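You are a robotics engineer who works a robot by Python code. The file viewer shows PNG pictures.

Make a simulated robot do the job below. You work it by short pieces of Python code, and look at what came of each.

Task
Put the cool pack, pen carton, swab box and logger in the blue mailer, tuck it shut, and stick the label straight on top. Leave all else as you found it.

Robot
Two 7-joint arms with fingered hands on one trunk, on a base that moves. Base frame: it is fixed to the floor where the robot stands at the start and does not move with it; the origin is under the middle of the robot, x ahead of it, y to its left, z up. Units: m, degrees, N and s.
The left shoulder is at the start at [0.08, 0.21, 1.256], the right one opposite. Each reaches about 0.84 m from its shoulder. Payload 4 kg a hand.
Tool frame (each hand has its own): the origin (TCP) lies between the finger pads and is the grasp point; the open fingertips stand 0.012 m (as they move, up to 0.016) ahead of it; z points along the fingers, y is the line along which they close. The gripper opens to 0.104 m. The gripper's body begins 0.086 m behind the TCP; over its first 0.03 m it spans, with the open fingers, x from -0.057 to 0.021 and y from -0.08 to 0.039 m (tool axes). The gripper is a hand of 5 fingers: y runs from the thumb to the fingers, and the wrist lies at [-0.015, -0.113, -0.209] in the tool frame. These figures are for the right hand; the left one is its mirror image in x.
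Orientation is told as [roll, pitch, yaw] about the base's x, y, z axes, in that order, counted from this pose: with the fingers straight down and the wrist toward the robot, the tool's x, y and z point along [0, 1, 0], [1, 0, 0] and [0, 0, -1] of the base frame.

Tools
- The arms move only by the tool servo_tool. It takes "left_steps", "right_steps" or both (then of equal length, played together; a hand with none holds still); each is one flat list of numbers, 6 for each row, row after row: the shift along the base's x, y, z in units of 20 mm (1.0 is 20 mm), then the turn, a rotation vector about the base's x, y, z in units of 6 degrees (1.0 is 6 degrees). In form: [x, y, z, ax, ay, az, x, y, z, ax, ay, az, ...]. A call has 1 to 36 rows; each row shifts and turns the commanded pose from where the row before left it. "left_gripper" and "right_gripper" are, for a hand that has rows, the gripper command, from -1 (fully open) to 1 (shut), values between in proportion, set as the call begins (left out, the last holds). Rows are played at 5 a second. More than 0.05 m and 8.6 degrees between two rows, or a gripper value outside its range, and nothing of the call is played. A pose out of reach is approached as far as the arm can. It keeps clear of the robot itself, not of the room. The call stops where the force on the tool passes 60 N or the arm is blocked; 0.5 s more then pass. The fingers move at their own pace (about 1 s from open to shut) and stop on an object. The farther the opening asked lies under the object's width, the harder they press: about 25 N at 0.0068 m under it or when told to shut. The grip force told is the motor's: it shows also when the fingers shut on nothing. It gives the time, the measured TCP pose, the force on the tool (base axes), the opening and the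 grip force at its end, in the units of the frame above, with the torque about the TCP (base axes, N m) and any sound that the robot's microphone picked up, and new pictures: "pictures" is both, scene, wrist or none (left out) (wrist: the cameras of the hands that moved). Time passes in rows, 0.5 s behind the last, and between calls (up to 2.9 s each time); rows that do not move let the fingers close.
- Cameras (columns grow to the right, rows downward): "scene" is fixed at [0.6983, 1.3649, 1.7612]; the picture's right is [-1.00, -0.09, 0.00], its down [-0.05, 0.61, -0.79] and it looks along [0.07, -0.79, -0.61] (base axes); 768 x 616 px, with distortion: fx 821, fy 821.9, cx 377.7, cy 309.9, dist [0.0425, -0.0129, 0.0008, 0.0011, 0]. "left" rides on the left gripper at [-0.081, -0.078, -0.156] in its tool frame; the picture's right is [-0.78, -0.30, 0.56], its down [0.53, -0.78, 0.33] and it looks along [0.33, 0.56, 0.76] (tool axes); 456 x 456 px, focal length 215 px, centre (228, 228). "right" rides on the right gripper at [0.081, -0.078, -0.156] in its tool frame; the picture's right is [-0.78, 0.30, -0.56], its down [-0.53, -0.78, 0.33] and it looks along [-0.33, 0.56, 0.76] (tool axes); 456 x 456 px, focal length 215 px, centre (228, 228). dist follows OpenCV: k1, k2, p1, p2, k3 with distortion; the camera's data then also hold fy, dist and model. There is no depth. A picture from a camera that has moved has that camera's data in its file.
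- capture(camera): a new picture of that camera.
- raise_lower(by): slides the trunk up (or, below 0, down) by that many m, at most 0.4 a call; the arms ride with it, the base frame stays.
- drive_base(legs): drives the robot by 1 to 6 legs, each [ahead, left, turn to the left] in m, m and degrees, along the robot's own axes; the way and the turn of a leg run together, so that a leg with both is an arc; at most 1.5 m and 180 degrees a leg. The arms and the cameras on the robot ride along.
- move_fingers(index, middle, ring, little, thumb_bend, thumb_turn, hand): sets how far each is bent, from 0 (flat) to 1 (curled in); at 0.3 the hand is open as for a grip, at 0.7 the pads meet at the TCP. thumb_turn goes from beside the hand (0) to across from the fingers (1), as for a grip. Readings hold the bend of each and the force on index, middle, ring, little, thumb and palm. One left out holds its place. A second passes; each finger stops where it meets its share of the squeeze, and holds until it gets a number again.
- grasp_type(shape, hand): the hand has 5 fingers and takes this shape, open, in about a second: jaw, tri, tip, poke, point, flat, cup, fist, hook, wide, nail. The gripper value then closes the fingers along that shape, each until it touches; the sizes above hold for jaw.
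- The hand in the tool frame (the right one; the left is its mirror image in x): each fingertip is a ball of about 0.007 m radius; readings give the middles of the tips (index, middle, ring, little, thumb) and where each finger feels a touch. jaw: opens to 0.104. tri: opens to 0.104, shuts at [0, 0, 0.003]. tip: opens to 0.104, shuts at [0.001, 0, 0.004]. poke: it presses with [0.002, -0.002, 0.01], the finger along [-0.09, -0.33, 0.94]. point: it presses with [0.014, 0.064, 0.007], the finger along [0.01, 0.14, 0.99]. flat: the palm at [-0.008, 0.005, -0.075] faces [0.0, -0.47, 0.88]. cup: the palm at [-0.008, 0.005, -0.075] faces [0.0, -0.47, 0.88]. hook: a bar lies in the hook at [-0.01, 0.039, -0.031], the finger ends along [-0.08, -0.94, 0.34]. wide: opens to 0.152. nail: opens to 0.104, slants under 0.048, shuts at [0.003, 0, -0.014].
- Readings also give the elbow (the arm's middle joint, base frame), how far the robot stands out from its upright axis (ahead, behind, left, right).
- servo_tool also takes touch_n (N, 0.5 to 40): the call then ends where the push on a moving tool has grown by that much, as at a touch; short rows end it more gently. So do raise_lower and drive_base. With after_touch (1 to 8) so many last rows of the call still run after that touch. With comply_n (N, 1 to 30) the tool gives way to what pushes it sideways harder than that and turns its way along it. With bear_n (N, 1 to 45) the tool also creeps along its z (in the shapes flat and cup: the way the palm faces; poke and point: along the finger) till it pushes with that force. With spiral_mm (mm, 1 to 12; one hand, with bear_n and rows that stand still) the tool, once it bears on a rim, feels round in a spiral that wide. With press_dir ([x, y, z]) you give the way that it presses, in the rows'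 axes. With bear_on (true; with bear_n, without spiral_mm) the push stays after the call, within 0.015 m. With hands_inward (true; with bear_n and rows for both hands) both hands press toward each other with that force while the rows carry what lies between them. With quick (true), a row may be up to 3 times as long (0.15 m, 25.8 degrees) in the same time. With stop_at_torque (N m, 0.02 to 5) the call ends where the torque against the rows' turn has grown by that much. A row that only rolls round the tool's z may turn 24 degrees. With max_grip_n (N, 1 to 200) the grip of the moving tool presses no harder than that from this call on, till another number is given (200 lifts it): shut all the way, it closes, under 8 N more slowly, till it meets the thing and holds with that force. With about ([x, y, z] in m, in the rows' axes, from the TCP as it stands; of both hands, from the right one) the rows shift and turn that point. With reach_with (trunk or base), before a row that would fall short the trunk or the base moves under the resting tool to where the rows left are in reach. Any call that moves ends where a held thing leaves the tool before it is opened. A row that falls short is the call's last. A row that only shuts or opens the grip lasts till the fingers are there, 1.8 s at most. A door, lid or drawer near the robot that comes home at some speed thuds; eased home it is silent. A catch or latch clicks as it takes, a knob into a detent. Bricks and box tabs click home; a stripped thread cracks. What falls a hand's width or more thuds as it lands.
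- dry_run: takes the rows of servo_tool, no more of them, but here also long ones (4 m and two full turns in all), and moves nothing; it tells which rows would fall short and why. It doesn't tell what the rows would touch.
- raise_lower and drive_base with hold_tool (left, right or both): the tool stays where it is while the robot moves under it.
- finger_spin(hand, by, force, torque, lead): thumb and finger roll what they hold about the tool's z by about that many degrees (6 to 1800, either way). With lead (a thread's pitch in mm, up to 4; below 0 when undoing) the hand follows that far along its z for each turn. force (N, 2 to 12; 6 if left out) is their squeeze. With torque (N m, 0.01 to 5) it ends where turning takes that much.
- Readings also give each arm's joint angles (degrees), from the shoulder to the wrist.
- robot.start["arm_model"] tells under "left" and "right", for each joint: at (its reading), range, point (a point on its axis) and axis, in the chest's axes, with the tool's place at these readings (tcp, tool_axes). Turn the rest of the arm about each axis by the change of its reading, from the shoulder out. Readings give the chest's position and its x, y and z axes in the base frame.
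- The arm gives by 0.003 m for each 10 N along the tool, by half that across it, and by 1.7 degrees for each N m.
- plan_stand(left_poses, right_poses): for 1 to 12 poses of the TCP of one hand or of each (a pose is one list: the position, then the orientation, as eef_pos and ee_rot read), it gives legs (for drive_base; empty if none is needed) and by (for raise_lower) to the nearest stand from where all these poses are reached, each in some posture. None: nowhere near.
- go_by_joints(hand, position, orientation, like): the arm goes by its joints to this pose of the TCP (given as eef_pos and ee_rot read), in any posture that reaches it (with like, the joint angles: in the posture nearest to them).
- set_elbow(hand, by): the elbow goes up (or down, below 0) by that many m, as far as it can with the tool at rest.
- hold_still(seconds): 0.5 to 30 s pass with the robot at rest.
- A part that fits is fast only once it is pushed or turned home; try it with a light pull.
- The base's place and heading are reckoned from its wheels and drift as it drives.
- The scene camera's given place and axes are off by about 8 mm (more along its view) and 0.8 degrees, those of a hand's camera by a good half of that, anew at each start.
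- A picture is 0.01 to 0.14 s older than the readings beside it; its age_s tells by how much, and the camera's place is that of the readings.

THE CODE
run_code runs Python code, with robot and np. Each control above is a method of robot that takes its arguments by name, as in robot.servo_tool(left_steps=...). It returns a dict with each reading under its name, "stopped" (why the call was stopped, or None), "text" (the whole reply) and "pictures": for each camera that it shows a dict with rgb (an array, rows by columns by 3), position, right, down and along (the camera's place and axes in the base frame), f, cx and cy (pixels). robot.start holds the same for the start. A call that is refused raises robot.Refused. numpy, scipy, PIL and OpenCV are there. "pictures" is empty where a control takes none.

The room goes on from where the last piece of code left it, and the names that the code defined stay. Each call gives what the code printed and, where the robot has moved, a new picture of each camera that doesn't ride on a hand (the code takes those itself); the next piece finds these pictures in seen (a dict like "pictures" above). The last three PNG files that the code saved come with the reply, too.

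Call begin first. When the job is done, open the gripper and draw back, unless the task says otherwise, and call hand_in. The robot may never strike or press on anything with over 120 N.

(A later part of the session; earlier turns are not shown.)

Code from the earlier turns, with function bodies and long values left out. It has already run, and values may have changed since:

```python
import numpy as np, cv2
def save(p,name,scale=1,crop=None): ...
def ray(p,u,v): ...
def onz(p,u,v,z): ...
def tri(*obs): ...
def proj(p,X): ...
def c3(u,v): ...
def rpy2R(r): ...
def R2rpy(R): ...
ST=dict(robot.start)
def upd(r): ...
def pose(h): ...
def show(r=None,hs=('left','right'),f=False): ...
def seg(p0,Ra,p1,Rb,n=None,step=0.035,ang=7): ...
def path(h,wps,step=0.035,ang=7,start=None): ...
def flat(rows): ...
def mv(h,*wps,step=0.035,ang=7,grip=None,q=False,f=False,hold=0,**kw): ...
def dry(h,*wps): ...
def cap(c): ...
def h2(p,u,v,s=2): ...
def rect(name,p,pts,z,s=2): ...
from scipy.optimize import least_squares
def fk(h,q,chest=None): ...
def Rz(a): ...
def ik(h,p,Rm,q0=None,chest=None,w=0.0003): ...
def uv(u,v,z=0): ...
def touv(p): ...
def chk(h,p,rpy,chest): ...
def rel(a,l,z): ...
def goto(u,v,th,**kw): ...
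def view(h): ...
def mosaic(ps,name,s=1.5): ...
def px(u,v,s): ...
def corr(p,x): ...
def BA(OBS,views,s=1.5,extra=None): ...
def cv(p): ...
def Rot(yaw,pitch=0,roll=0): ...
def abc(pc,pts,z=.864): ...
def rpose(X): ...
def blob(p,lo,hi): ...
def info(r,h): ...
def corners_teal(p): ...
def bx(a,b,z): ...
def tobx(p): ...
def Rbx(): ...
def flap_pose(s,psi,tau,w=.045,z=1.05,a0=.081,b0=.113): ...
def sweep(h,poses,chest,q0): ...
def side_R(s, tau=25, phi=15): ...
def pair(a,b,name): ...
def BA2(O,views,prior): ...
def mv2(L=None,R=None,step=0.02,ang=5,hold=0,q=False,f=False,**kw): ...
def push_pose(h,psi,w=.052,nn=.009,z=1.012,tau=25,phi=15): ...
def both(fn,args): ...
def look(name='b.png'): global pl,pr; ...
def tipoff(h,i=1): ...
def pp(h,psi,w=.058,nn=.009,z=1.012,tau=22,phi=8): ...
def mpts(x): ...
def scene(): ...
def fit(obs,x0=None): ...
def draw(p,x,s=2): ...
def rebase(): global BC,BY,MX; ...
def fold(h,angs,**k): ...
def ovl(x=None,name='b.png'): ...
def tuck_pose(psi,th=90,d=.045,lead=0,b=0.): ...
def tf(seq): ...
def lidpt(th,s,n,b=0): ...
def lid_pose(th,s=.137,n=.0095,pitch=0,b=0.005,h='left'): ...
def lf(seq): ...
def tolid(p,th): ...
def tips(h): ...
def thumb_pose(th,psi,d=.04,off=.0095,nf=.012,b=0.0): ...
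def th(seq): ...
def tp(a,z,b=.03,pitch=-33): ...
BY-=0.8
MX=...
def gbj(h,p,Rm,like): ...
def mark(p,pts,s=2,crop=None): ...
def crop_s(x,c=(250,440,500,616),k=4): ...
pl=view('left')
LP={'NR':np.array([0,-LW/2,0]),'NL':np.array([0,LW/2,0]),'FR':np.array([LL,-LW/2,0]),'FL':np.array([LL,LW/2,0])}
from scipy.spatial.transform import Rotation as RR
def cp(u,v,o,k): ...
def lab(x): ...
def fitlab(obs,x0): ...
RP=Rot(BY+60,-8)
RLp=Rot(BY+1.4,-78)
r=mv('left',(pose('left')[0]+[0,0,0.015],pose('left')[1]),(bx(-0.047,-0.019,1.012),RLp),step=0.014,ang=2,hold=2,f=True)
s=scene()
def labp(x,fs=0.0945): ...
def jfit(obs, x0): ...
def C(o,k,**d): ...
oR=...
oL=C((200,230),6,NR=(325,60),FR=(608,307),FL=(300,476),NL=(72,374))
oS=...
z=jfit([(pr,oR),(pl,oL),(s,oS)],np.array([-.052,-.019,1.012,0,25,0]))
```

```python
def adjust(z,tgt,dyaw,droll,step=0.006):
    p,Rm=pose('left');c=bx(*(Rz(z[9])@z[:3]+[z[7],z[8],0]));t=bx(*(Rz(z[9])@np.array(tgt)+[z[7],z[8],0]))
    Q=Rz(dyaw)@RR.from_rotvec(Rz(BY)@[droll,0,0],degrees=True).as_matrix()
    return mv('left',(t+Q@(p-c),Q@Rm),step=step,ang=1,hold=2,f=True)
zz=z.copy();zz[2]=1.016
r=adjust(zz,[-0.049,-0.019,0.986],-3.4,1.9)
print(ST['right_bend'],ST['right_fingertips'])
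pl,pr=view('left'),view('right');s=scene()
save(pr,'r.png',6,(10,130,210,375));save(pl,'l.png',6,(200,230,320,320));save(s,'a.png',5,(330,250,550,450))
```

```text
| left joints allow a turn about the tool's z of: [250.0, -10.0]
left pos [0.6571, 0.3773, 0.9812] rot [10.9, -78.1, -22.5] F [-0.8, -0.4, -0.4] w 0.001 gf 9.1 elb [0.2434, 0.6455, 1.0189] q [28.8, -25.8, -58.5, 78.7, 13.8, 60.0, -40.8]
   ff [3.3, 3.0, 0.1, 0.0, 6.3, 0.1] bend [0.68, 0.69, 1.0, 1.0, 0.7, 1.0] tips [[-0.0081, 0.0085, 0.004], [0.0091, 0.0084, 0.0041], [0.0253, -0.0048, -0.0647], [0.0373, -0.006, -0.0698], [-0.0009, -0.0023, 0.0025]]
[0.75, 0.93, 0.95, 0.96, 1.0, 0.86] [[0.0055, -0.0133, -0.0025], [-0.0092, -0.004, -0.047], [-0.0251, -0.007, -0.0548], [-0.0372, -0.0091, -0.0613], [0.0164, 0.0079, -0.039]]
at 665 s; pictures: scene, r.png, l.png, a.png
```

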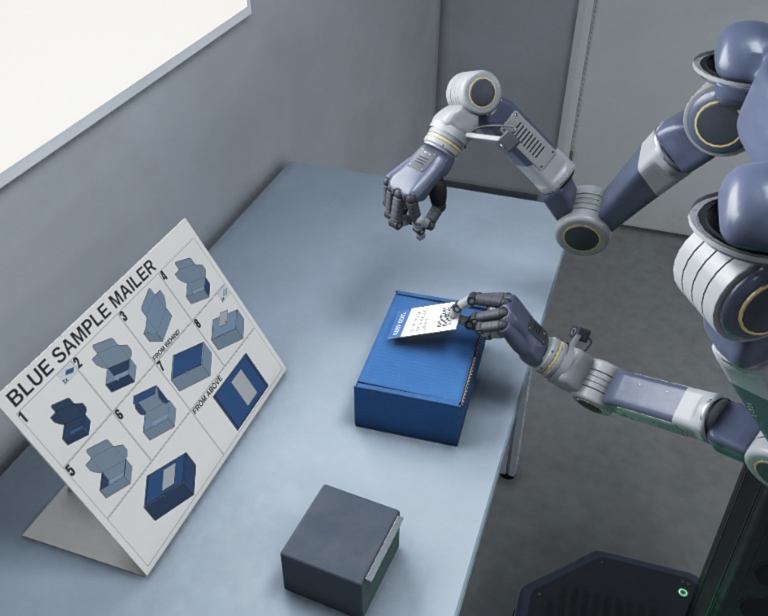

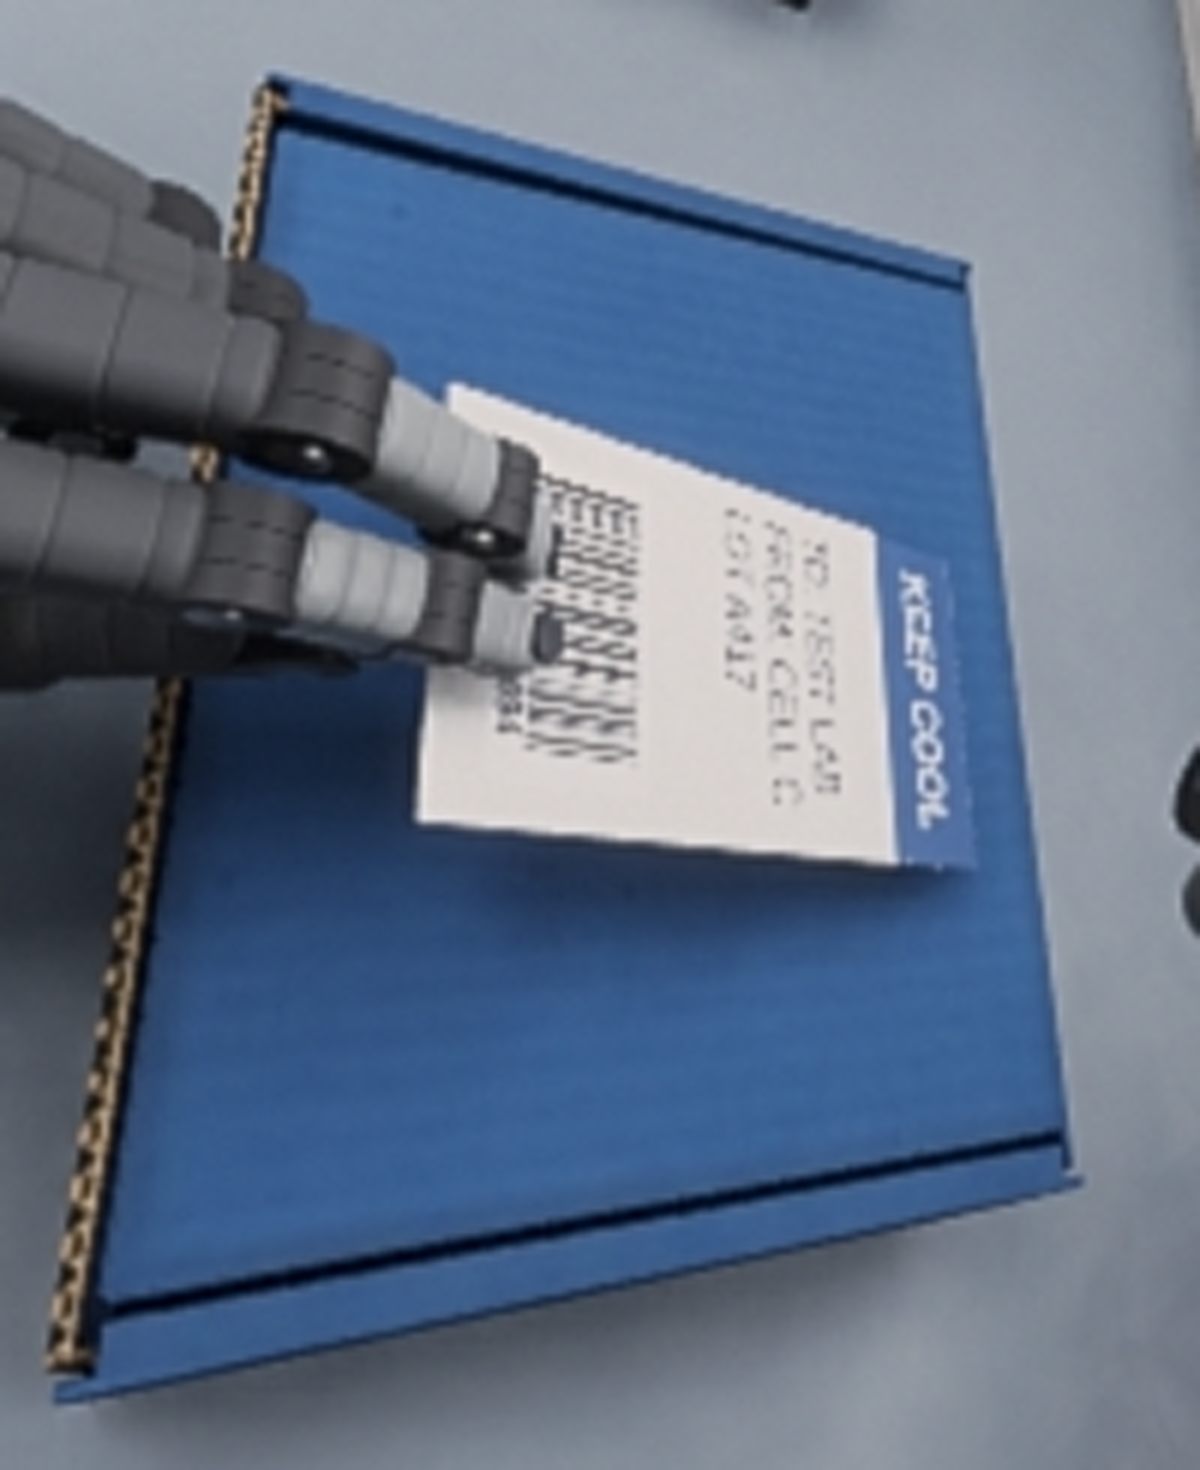

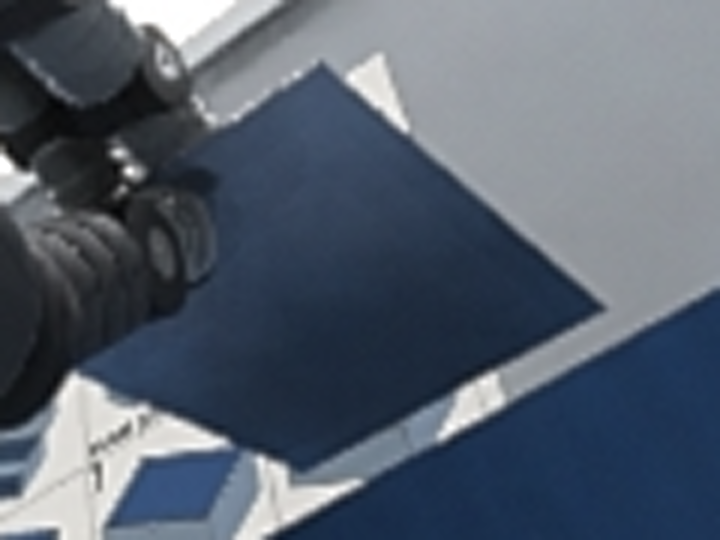

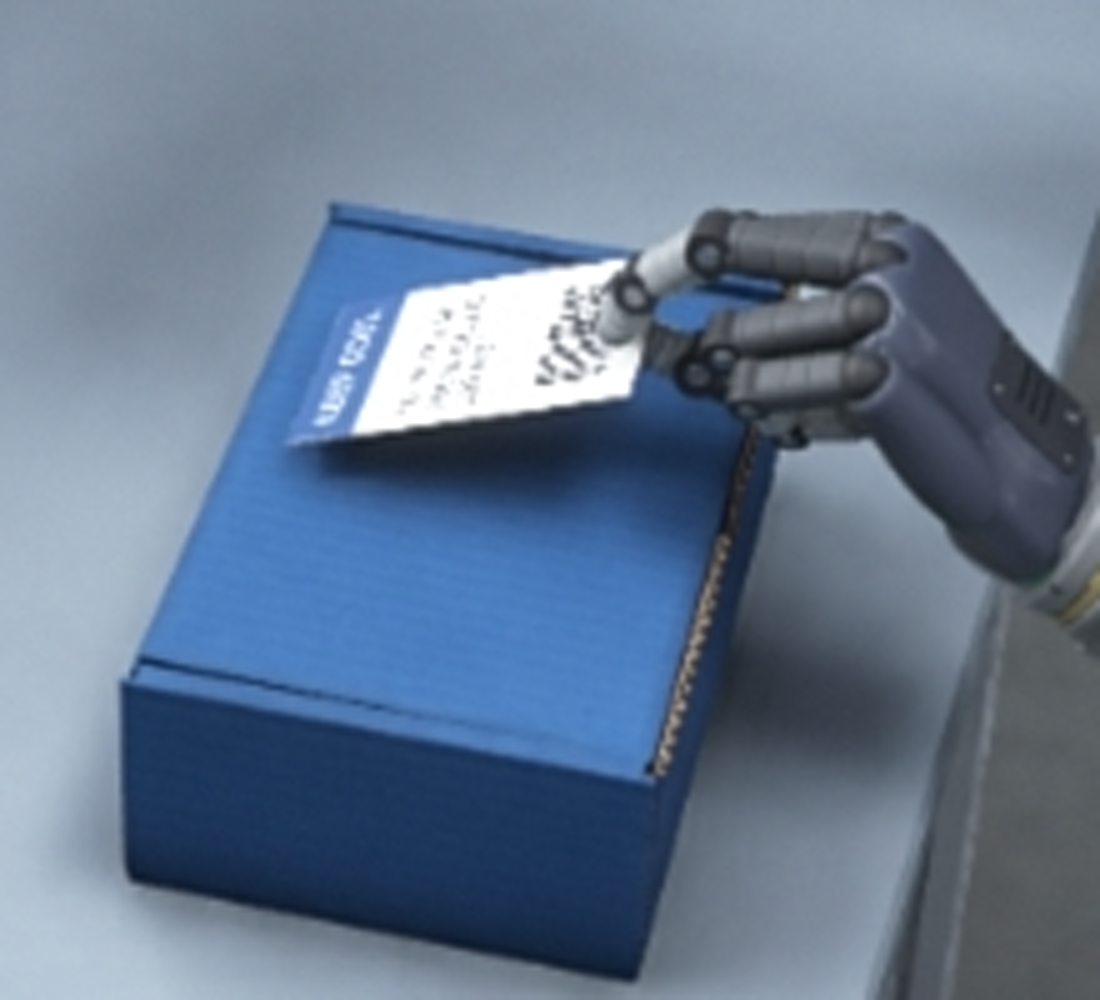

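```python
BR=dict(FRt=(55,1403),BRt=(1083,1186),BLt=(972,264),FLt=(270,73));BS=dict(BLt=(122,681),FLt=(655,785),BLb=(127,880),FLb=(637,982),BRt=(332,204))
oR=C((10,130),6,NR=(415,821),NL=(451,383),SR=(898,863),SL=(873,529),FR=(974,869),FL=(944,558),**BR)
oL=C((200,230),6,NR=(323,61),FR=(608,307),FL=(300,476))
oS=C((330,250),5,FL=(286,446),SL=(351,435),NL=(630,396),SR=(407,291),FR=(343,302),**BS)
z=jfit([(pr,oR),(pl,oL),(s,oS)],np.array([-.049,-.019,.986,0,21,0]))
z1=jfit([(pr,oR),(s,oS)],z[:6])
r=upd(robot.move_fingers(index=0.5,hand='right'));print(r['right_bend'],r['right_fingertips'])
```

```text
label in box frame [-0.0484 -0.0202  0.9855  0.4444 20.8869  0.6378] stripe 0.0919 box [0.001  0.0007 0.1202] res [-0.1 -0.1 -0.6 -1.1  0.   0.3 -0.   0.2  0.8  0.5  0.6 -0.2  0.2 -1.4 -1.4 -0.2 -1.2  0.8  0.1  0.7  0.5 -0.7  0.1 -0.  -0.7  0.3 -0.5 -0.2 -0.1  0.2 -0.4
  0.4  0.2  0.4  0.1  0.2  0.8 -0.2 -0.4 -1.1  0.7 -0.3 -0.1 -0.5  0.1  1. ]
{'NR': [-0.0483, -0.0592, 0.9851], 'NL': [-0.0486, 0.0188, 0.9859], 'FR': [0.0592, -0.0584, 0.9441], 'FL': [0.0589, 0.0196, 0.9449]}
label in box frame [-0.0485 -0.0204  0.987   0.5128 21.5292  0.2163] stripe 0.0921 box [ 0.0003 -0.001   0.2584] res [ 0.1  0.1 -0.9 -1.6  0.3  0.4 -0.1  0.1  0.9  0.6  0.3 -0.2  0.2 -0.8 -1.2  0.  -0.9  0.4 -0.   0.2 -0.2  0.1  0.1  0.3 -0.3 -0.1  0.1  0.3  0.2  0.2  0.8
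 -0.1 -0.5 -1.   0.5 -0.2 -0.3 -0.4 -0.2  1.3]
{'NR': [-0.0482, -0.0594, 0.9869], 'NL': [-0.0488, 0.0186, 0.9871], 'FR': [0.0587, -0.0584, 0.9447], 'FL': [0.0581, 0.0196, 0.9449]}
[0.82, 0.93, 0.95, 0.96, 1.0, 0.86] [[0.0031, -0.0273, -0.0166], [-0.0092, -0.004, -0.047], [-0.0251, -0.007, -0.0548], [-0.0372, -0.0091, -0.0613], [0.0154, 0.0053, -0.0396]]
at 667 s; pictures: scene
```

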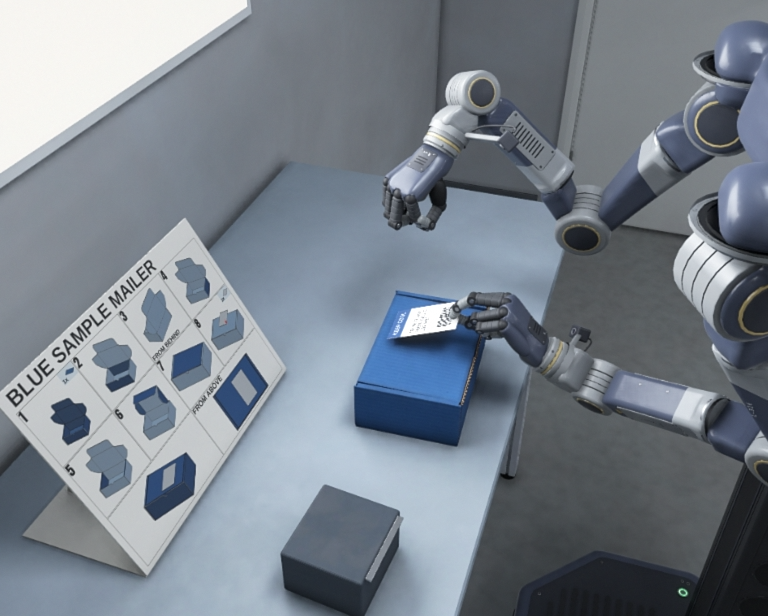

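```python
r=upd(robot.move_fingers(thumb_bend=0.5,thumb_turn=0.3,hand='right'));print(r['right_bend'],r['right_fingertips'])
r=upd(robot.move_fingers(index=0.5,hand='right'));print(r['right_bend'],r['right_fingertips'])
look('s1.png')
```

```text
[0.75, 0.93, 0.95, 0.96, 0.5, 0.67] [[0.0052, -0.0049, -0.0025], [-0.0092, -0.004, -0.047], [-0.0251, -0.007, -0.0548], [-0.0372, -0.0091, -0.0613], [0.0492, -0.0235, -0.0142]]
[0.53, 0.93, 0.95, 0.96, 0.36, 0.6] [[0.0052, 0.0298, 0.0042], [-0.0092, -0.004, -0.047], [-0.0251, -0.007, -0.0548], [-0.0372, -0.0091, -0.0613], [0.0636, -0.0324, -0.0155]]
at 669 s; pictures: scene, s1.png
```

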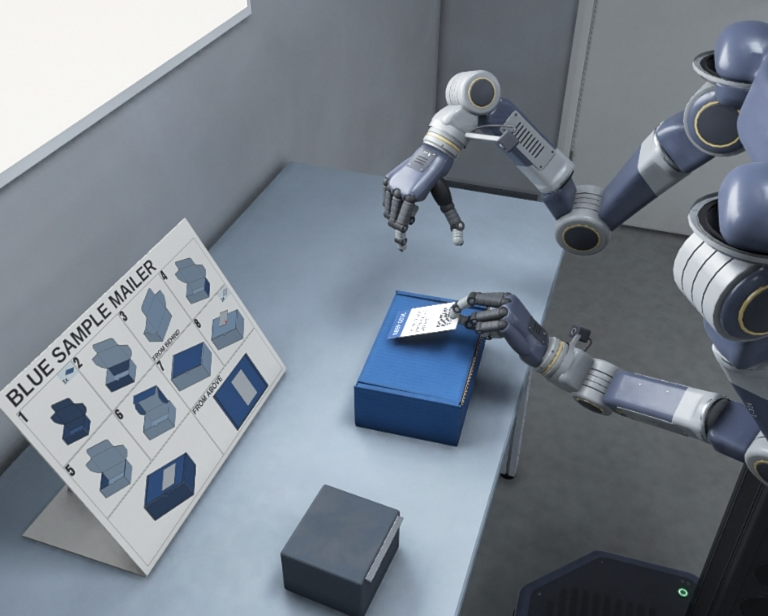

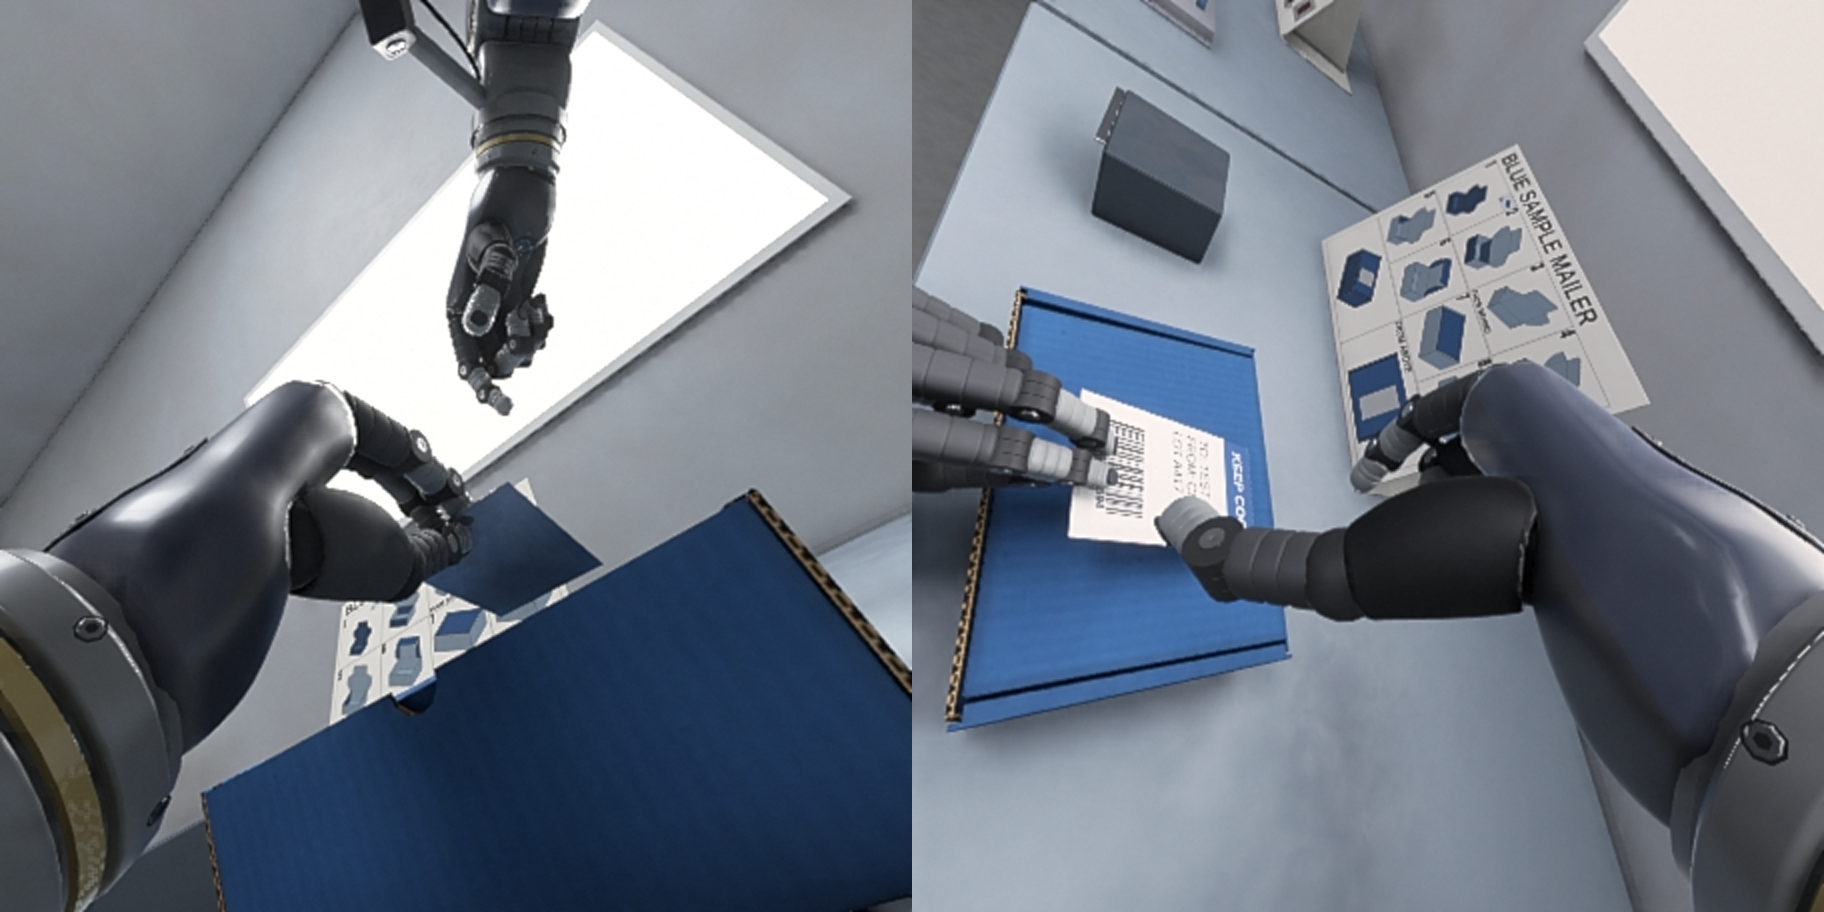

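```python
r=upd(robot.move_fingers(thumb_bend=0.92,thumb_turn=1.0,hand='right'));print(r['right_bend'],r['right_fingertips'])
p,Rm=pose('left')
Q=Rz(-0.4)
# far edge down (10 mm), then 8 mm more along the arc about the far edge
p1=p+Rz(BY)@np.array([-0.0008,0.001,-0.010]);p2=p1+Rz(BY)@np.array([-0.0026,0,-0.008])
r=mv('left',(p1,Q@Rm),(p2,Q@Rm),step=0.003,hold=3,f=True);info(r,'left')
print(r['right_bend'],r['right_fingertips'])
pl,pr=view('left'),view('right');s=scene()
save(pr,'r.png',6,(10,130,210,375));save(pl,'l.png',4,(120,180,380,400));save(s,'a.png',5,(330,250,550,450))
```

```text
[0.5, 0.93, 0.95, 0.96, 0.89, 1.0] [[0.0061, 0.033, 0.0035], [-0.0092, -0.004, -0.047], [-0.0251, -0.007, -0.0548], [-0.0372, -0.0091, -0.0613], [0.0092, 0.0258, -0.0184]]
  | left joints allow a turn about the tool's z of: [250.0, -20.0]
left pos [0.6542, 0.3776, 0.9636] rot [11.2, -78.0, -23.1] F [0.4, -0.4, -0.1] w 0.0007 gf 8.4 elb [0.2481, 0.6505, 1.0142] q [28.6, -24.6, -58.1, 75.0, 13.8, 62.7, -39.1]
   ff [4.6, 3.4, 0.1, 0.0, 8.1, 0.0] bend [0.69, 0.68, 1.0, 1.0, 0.7, 1.0] tips [[-0.0076, 0.0096, 0.0039], [0.0091, 0.0084, 0.0041], [0.0253, -0.0048, -0.0647], [0.0373, -0.006, -0.0698], [-0.0003, -0.0019, 0.002]]
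   mean [0.05, -0.23, 0.24] torque [-0.01, -0.03, 0.01] touch [[-0.008, 0.0033, 0.0032], [0.0089, 0.0039, 0.0019], None, None, [-0.0001, 0.0042, 0.0014]]
[0.49, 0.93, 0.95, 0.96, 0.95, 0.95] [[0.0058, 0.0339, 0.0047], [-0.0092, -0.004, -0.047], [-0.0251, -0.007, -0.0548], [-0.0372, -0.0091, -0.0613], [0.0078, 0.0281, -0.022]]
at 673 s; pictures: scene, r.png, l.png, a.png
```

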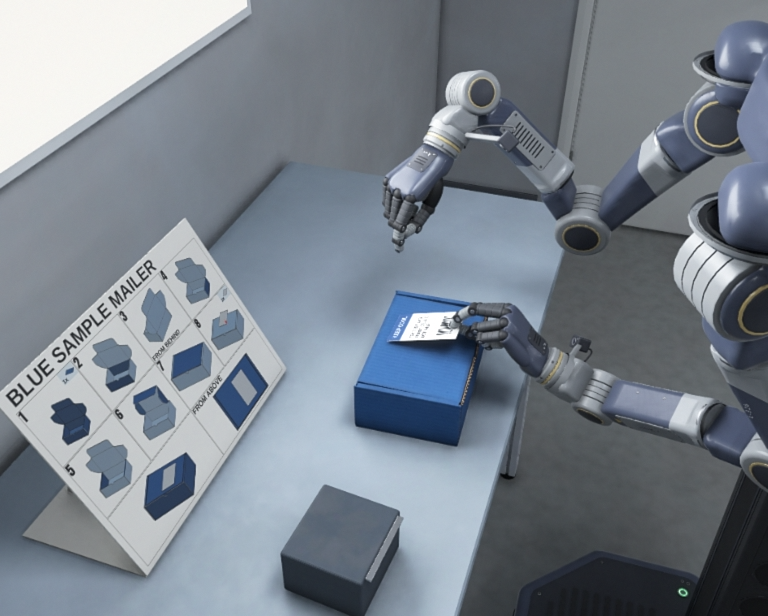

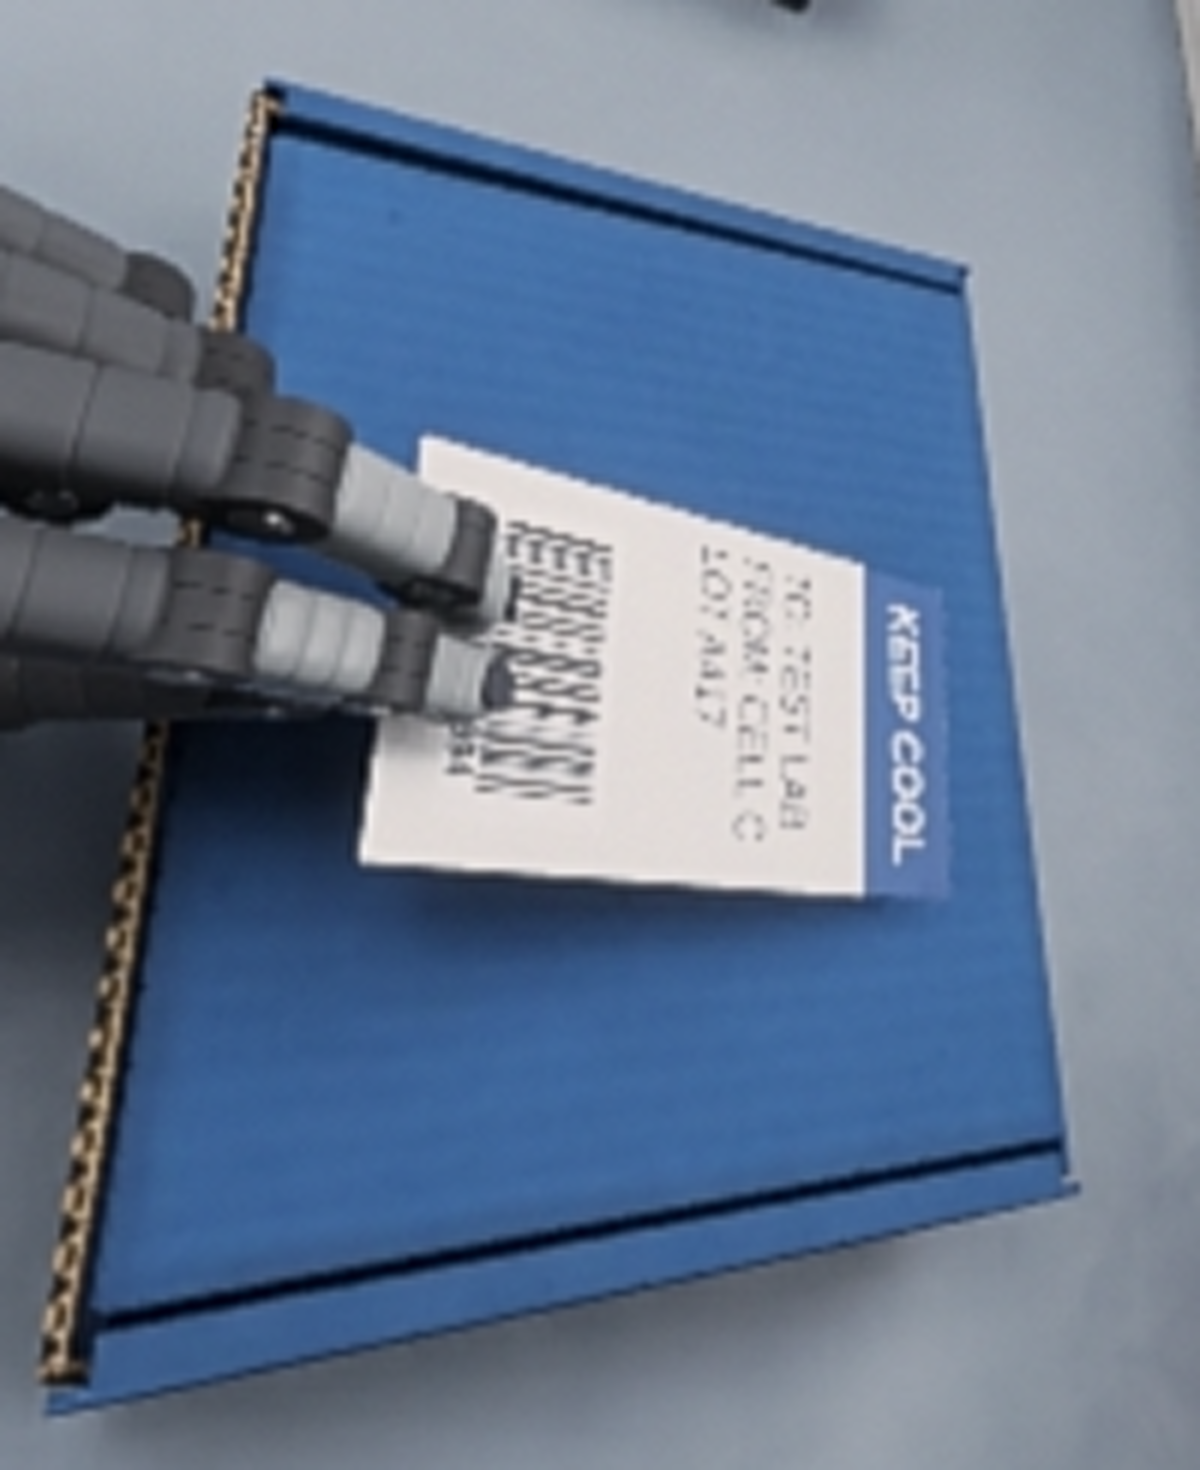

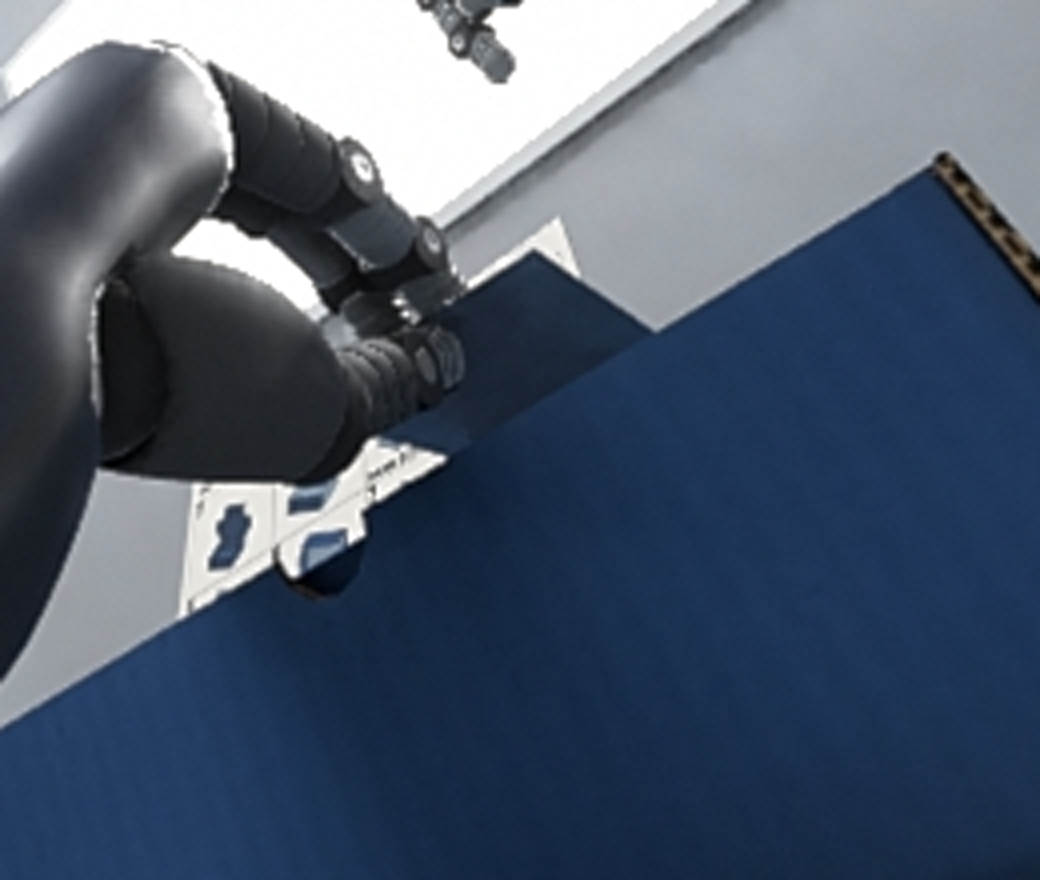

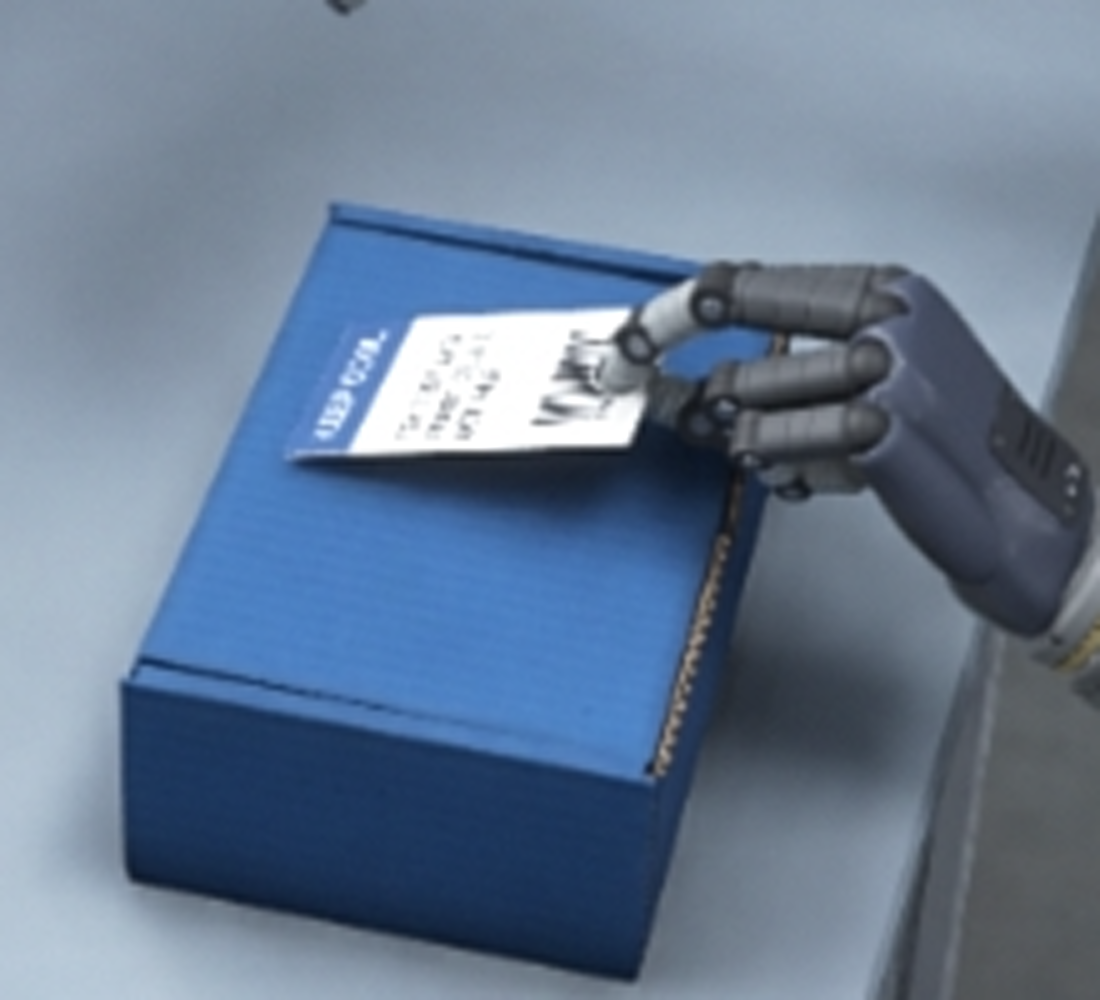

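```python
BR=dict(FRt=(47,1416),BRt=(1080,1191),BLt=(968,268),FLt=(267,79))
oR=C((10,130),6,NR=(358,862),NL=(421,434),SR=(863,897),SL=(863,565),FR=(950,902),FL=(940,591),**BR)
oL=C((120,180),4,NR=(535,250))
oS=C((330,250),5,FL=(286,459),SL=(347,456),NL=(631,447),SR=(416,317),FR=(350,322),**BS)
z=jfit([(pr,oR),(pl,oL),(s,oS)],np.array([-.052,-.019,.968,0,17,0]))
z1=jfit([(pr,oR),(s,oS)],z[:6])
```

```text
label in box frame [-0.0514 -0.0191  0.9663 -1.7624 15.6275  2.0456] stripe 0.0921 box [-0.0006  0.0011  0.1395] res [-0.4  0.  -0.1 -0.4  0.3  0.2 -0.3  0.   0.3  0.4  0.1 -0.3  0.4 -2.1 -1.5 -0.  -0.8  0.6  0.1  0.3  0.1 -0.3 -1.1 -0.1  0.2  0.1 -0.4  0.2 -0.2  0.6  0.
  0.1  1.  -0.2 -0.2 -0.9  0.7 -0.3 -0.1 -0.3  0.3  1. ]
{'NR': [-0.0529, -0.0581, 0.965], 'NL': [-0.0498, 0.0198, 0.9676], 'FR': [0.0578, -0.0615, 0.934], 'FL': [0.0609, 0.0164, 0.9367]}
label in box frame [-0.0515 -0.0191  0.9679 -1.8303 16.1989  1.446 ] stripe 0.0922 box [-0.0008 -0.0007  0.2018] res [-0.2  0.1 -0.2 -0.8  0.6  0.4 -0.3  0.   0.6  0.6 -0.  -0.3  0.5 -1.2 -1.3  0.4 -0.5  0.4 -0.   0.  -0.9  0.1  0.3  0.2 -0.4 -0.1 -0.2  0.3  0.1 -0.   1.
 -0.1 -0.3 -0.8  0.6 -0.2 -0.2 -0.2  0.1  1.3]
{'NR': [-0.053, -0.058, 0.967], 'NL': [-0.05, 0.0199, 0.9689], 'FR': [0.0574, -0.0615, 0.9349], 'FL': [0.0604, 0.0164, 0.9368]}
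at 673 s; pictures: none, as the robot has not moved
```

```python
r=adjust(z,[-0.0526,-0.019,0.9663],2.0,-0.7,step=0.002)
RP=Rot(BY+60,-3)
def tipto(a,b,zc,Rm=None,h='right',i=0):
    Rm=RP if Rm is None else Rm
    return (bx(a,b,zc)-Rm@np.array(ST[h+'_fingertips'][i]),Rm)
r=mv('right',tipto(0.042,-0.019,1.03),tipto(0.042,-0.019,0.972),step=0.02,f=True)
print([tobx(t).round(4) for t in tips('right')])
look('s1.png');s=scene();save(s,'a.png',5,(330,250,550,450))
```

```text
| left joints allow a turn about the tool's z of: [260.0, -10.0]
left pos [0.6538, 0.3791, 0.9637] rot [6.7, -78.0, -17.0] F [0.8, -0.7, 0.3] w 0.0012 gf 8.7 elb [0.2507, 0.6428, 1.016] q [30.9, -25.4, -60.2, 74.2, 14.7, 64.1, -40.1]
   ff [4.4, 3.3, 0.0, 0.0, 7.6, 0.1] bend [0.69, 0.68, 1.0, 1.0, 0.7, 1.0] tips [[-0.0076, 0.0096, 0.0039], [0.0091, 0.0084, 0.0041], [0.0253, -0.0048, -0.0647], [0.0373, -0.006, -0.0698], [-0.0014, -0.002, 0.0015]]
  | right joints allow a turn about the tool's z of: [110.0, -160.0]
right pos [0.7247, 0.3338, 0.9751] rot [0.0, -3.0, 50.0] F [-1.0, 0.6, 0.4] w 0.0116 gf 0.1 elb [0.4081, 0.1936, 1.0108] q [15.0, 28.5, -28.3, 95.7, 41.4, -89.1, -36.5]
   ff [0.1, 0.0, 0.1, 0.0, 0.0, 0.1] bend [0.49, 0.93, 0.95, 0.96, 0.95, 0.95] tips [[0.0058, 0.0339, 0.0047], [-0.0092, -0.004, -0.047], [-0.0251, -0.007, -0.0548], [-0.0372, -0.0091, -0.0613], [0.0078, 0.0281, -0.022]]
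[array([ 0.0416, -0.0176,  0.9722]), array([ 0.0342, -0.0603,  1.0218]), array([ 0.0463, -0.0712,  1.0295]), array([ 0.0555, -0.0794,  1.0358]), array([ 0.0363, -0.0229,  0.9985])]
at 676 s; pictures: scene, s1.png, a.png
```

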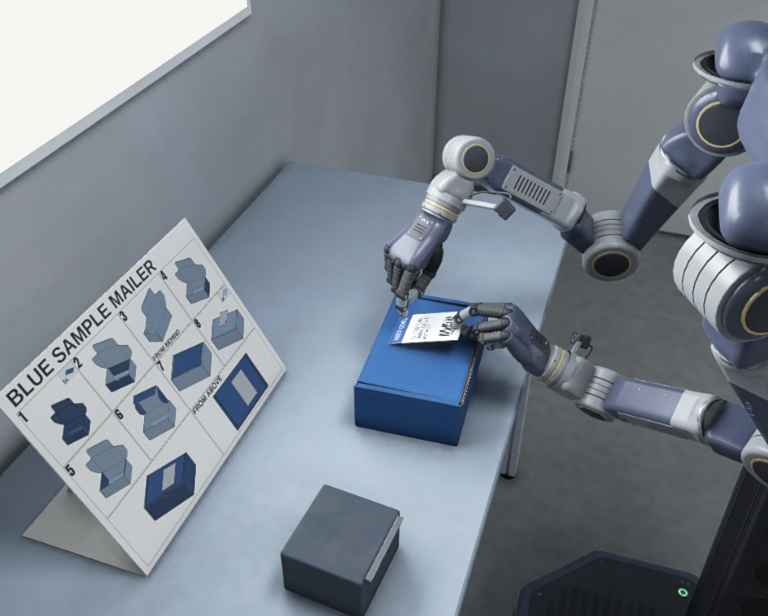

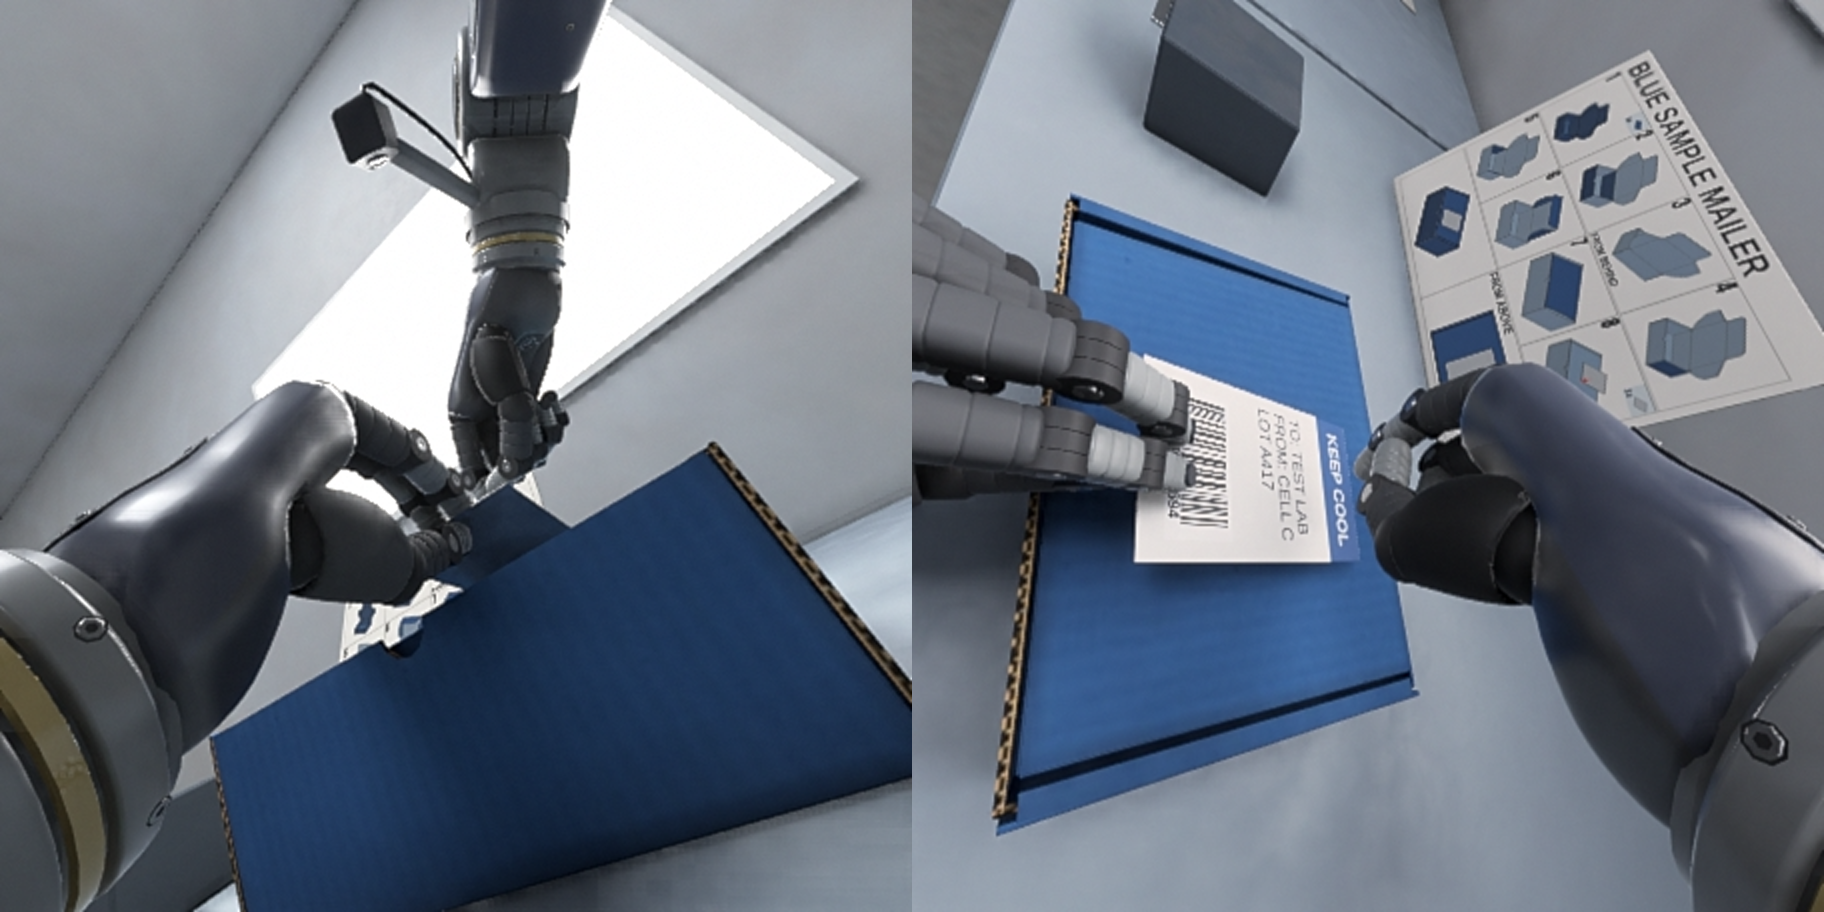

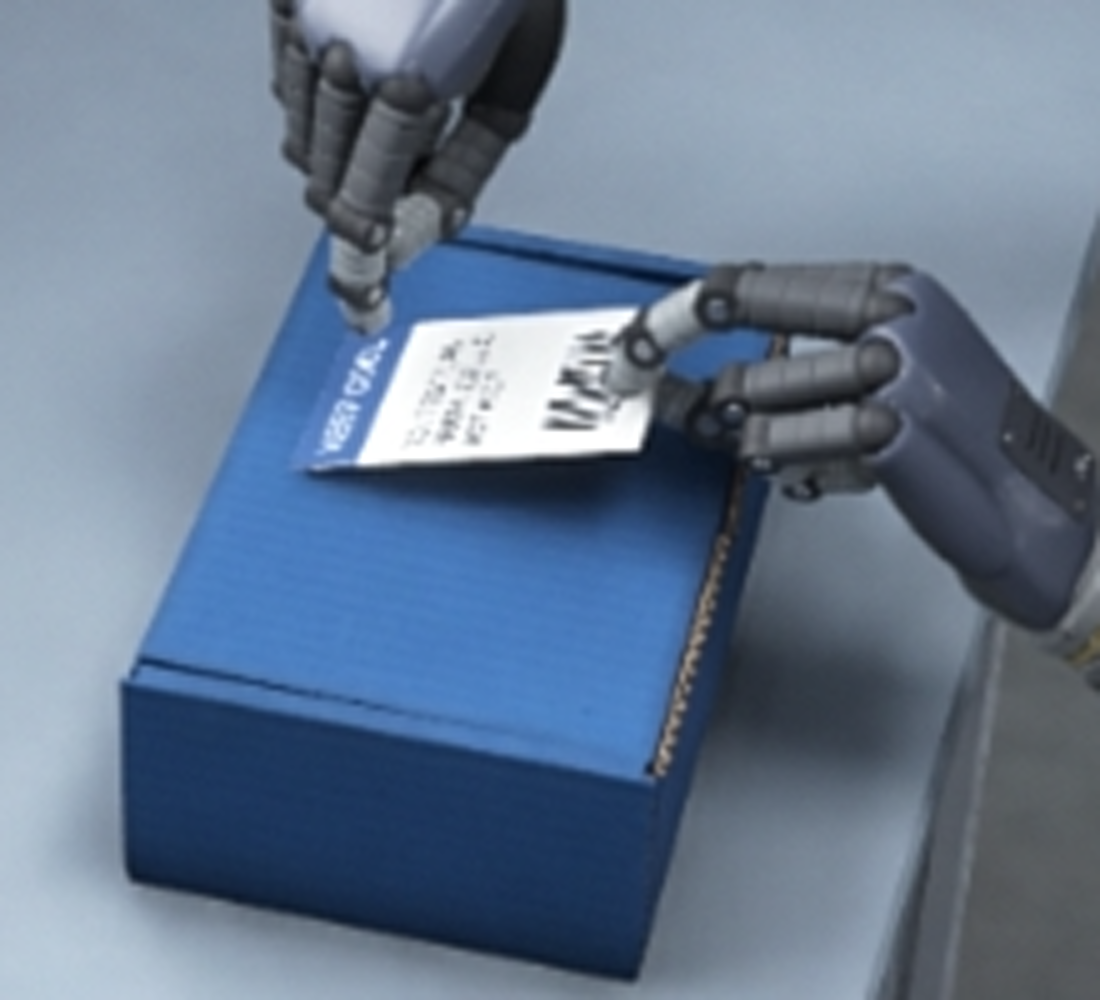

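```python
oR=C((0,0),2,NR=(222,562),NL=(232,355),SR=(419,562),SL=(404,416),FR=(447,562),FRt=(85,835),BRt=(507,694),BLt=(438,296),FLt=(160,193))
BS2={k:v for k,v in BS.items() if k!='BRt'}
oS=C((330,250),5,FL=(294,472),SL=(354,467),NL=(642,452),SR=(416,324),**BS2)
z=jfit([(pr,oR),(s,oS)],np.array([-.052,-.019,.968,0,17,0]))
save(pr,'r.png',5,(30,85,270,430))
```

```text
label in box frame [-0.0529 -0.0185  0.9676 -0.1744 16.8855  0.9219] stripe 0.0927 box [-0.0015 -0.0013  0.0876] res [-0.1  0.3 -0.3 -2.7  0.2  0.3 -0.  -0.1  0.5  0.3  0.3 -1.8 -2.1  0.5 -1.1  0.2 -0.1  0.3 -0.9  0.2  0.3  0.4 -0.6 -0.1 -0.1  0.7  1.2 -0.2 -0.2 -0.7  0.8
 -0.3 -0.1 -0.1]
{'NR': [-0.0532, -0.0575, 0.967], 'NL': [-0.0526, 0.0205, 0.9682], 'FR': [0.0569, -0.0579, 0.9336], 'FL': [0.0575, 0.0201, 0.9348]}
at 676 s; pictures: r.png
```

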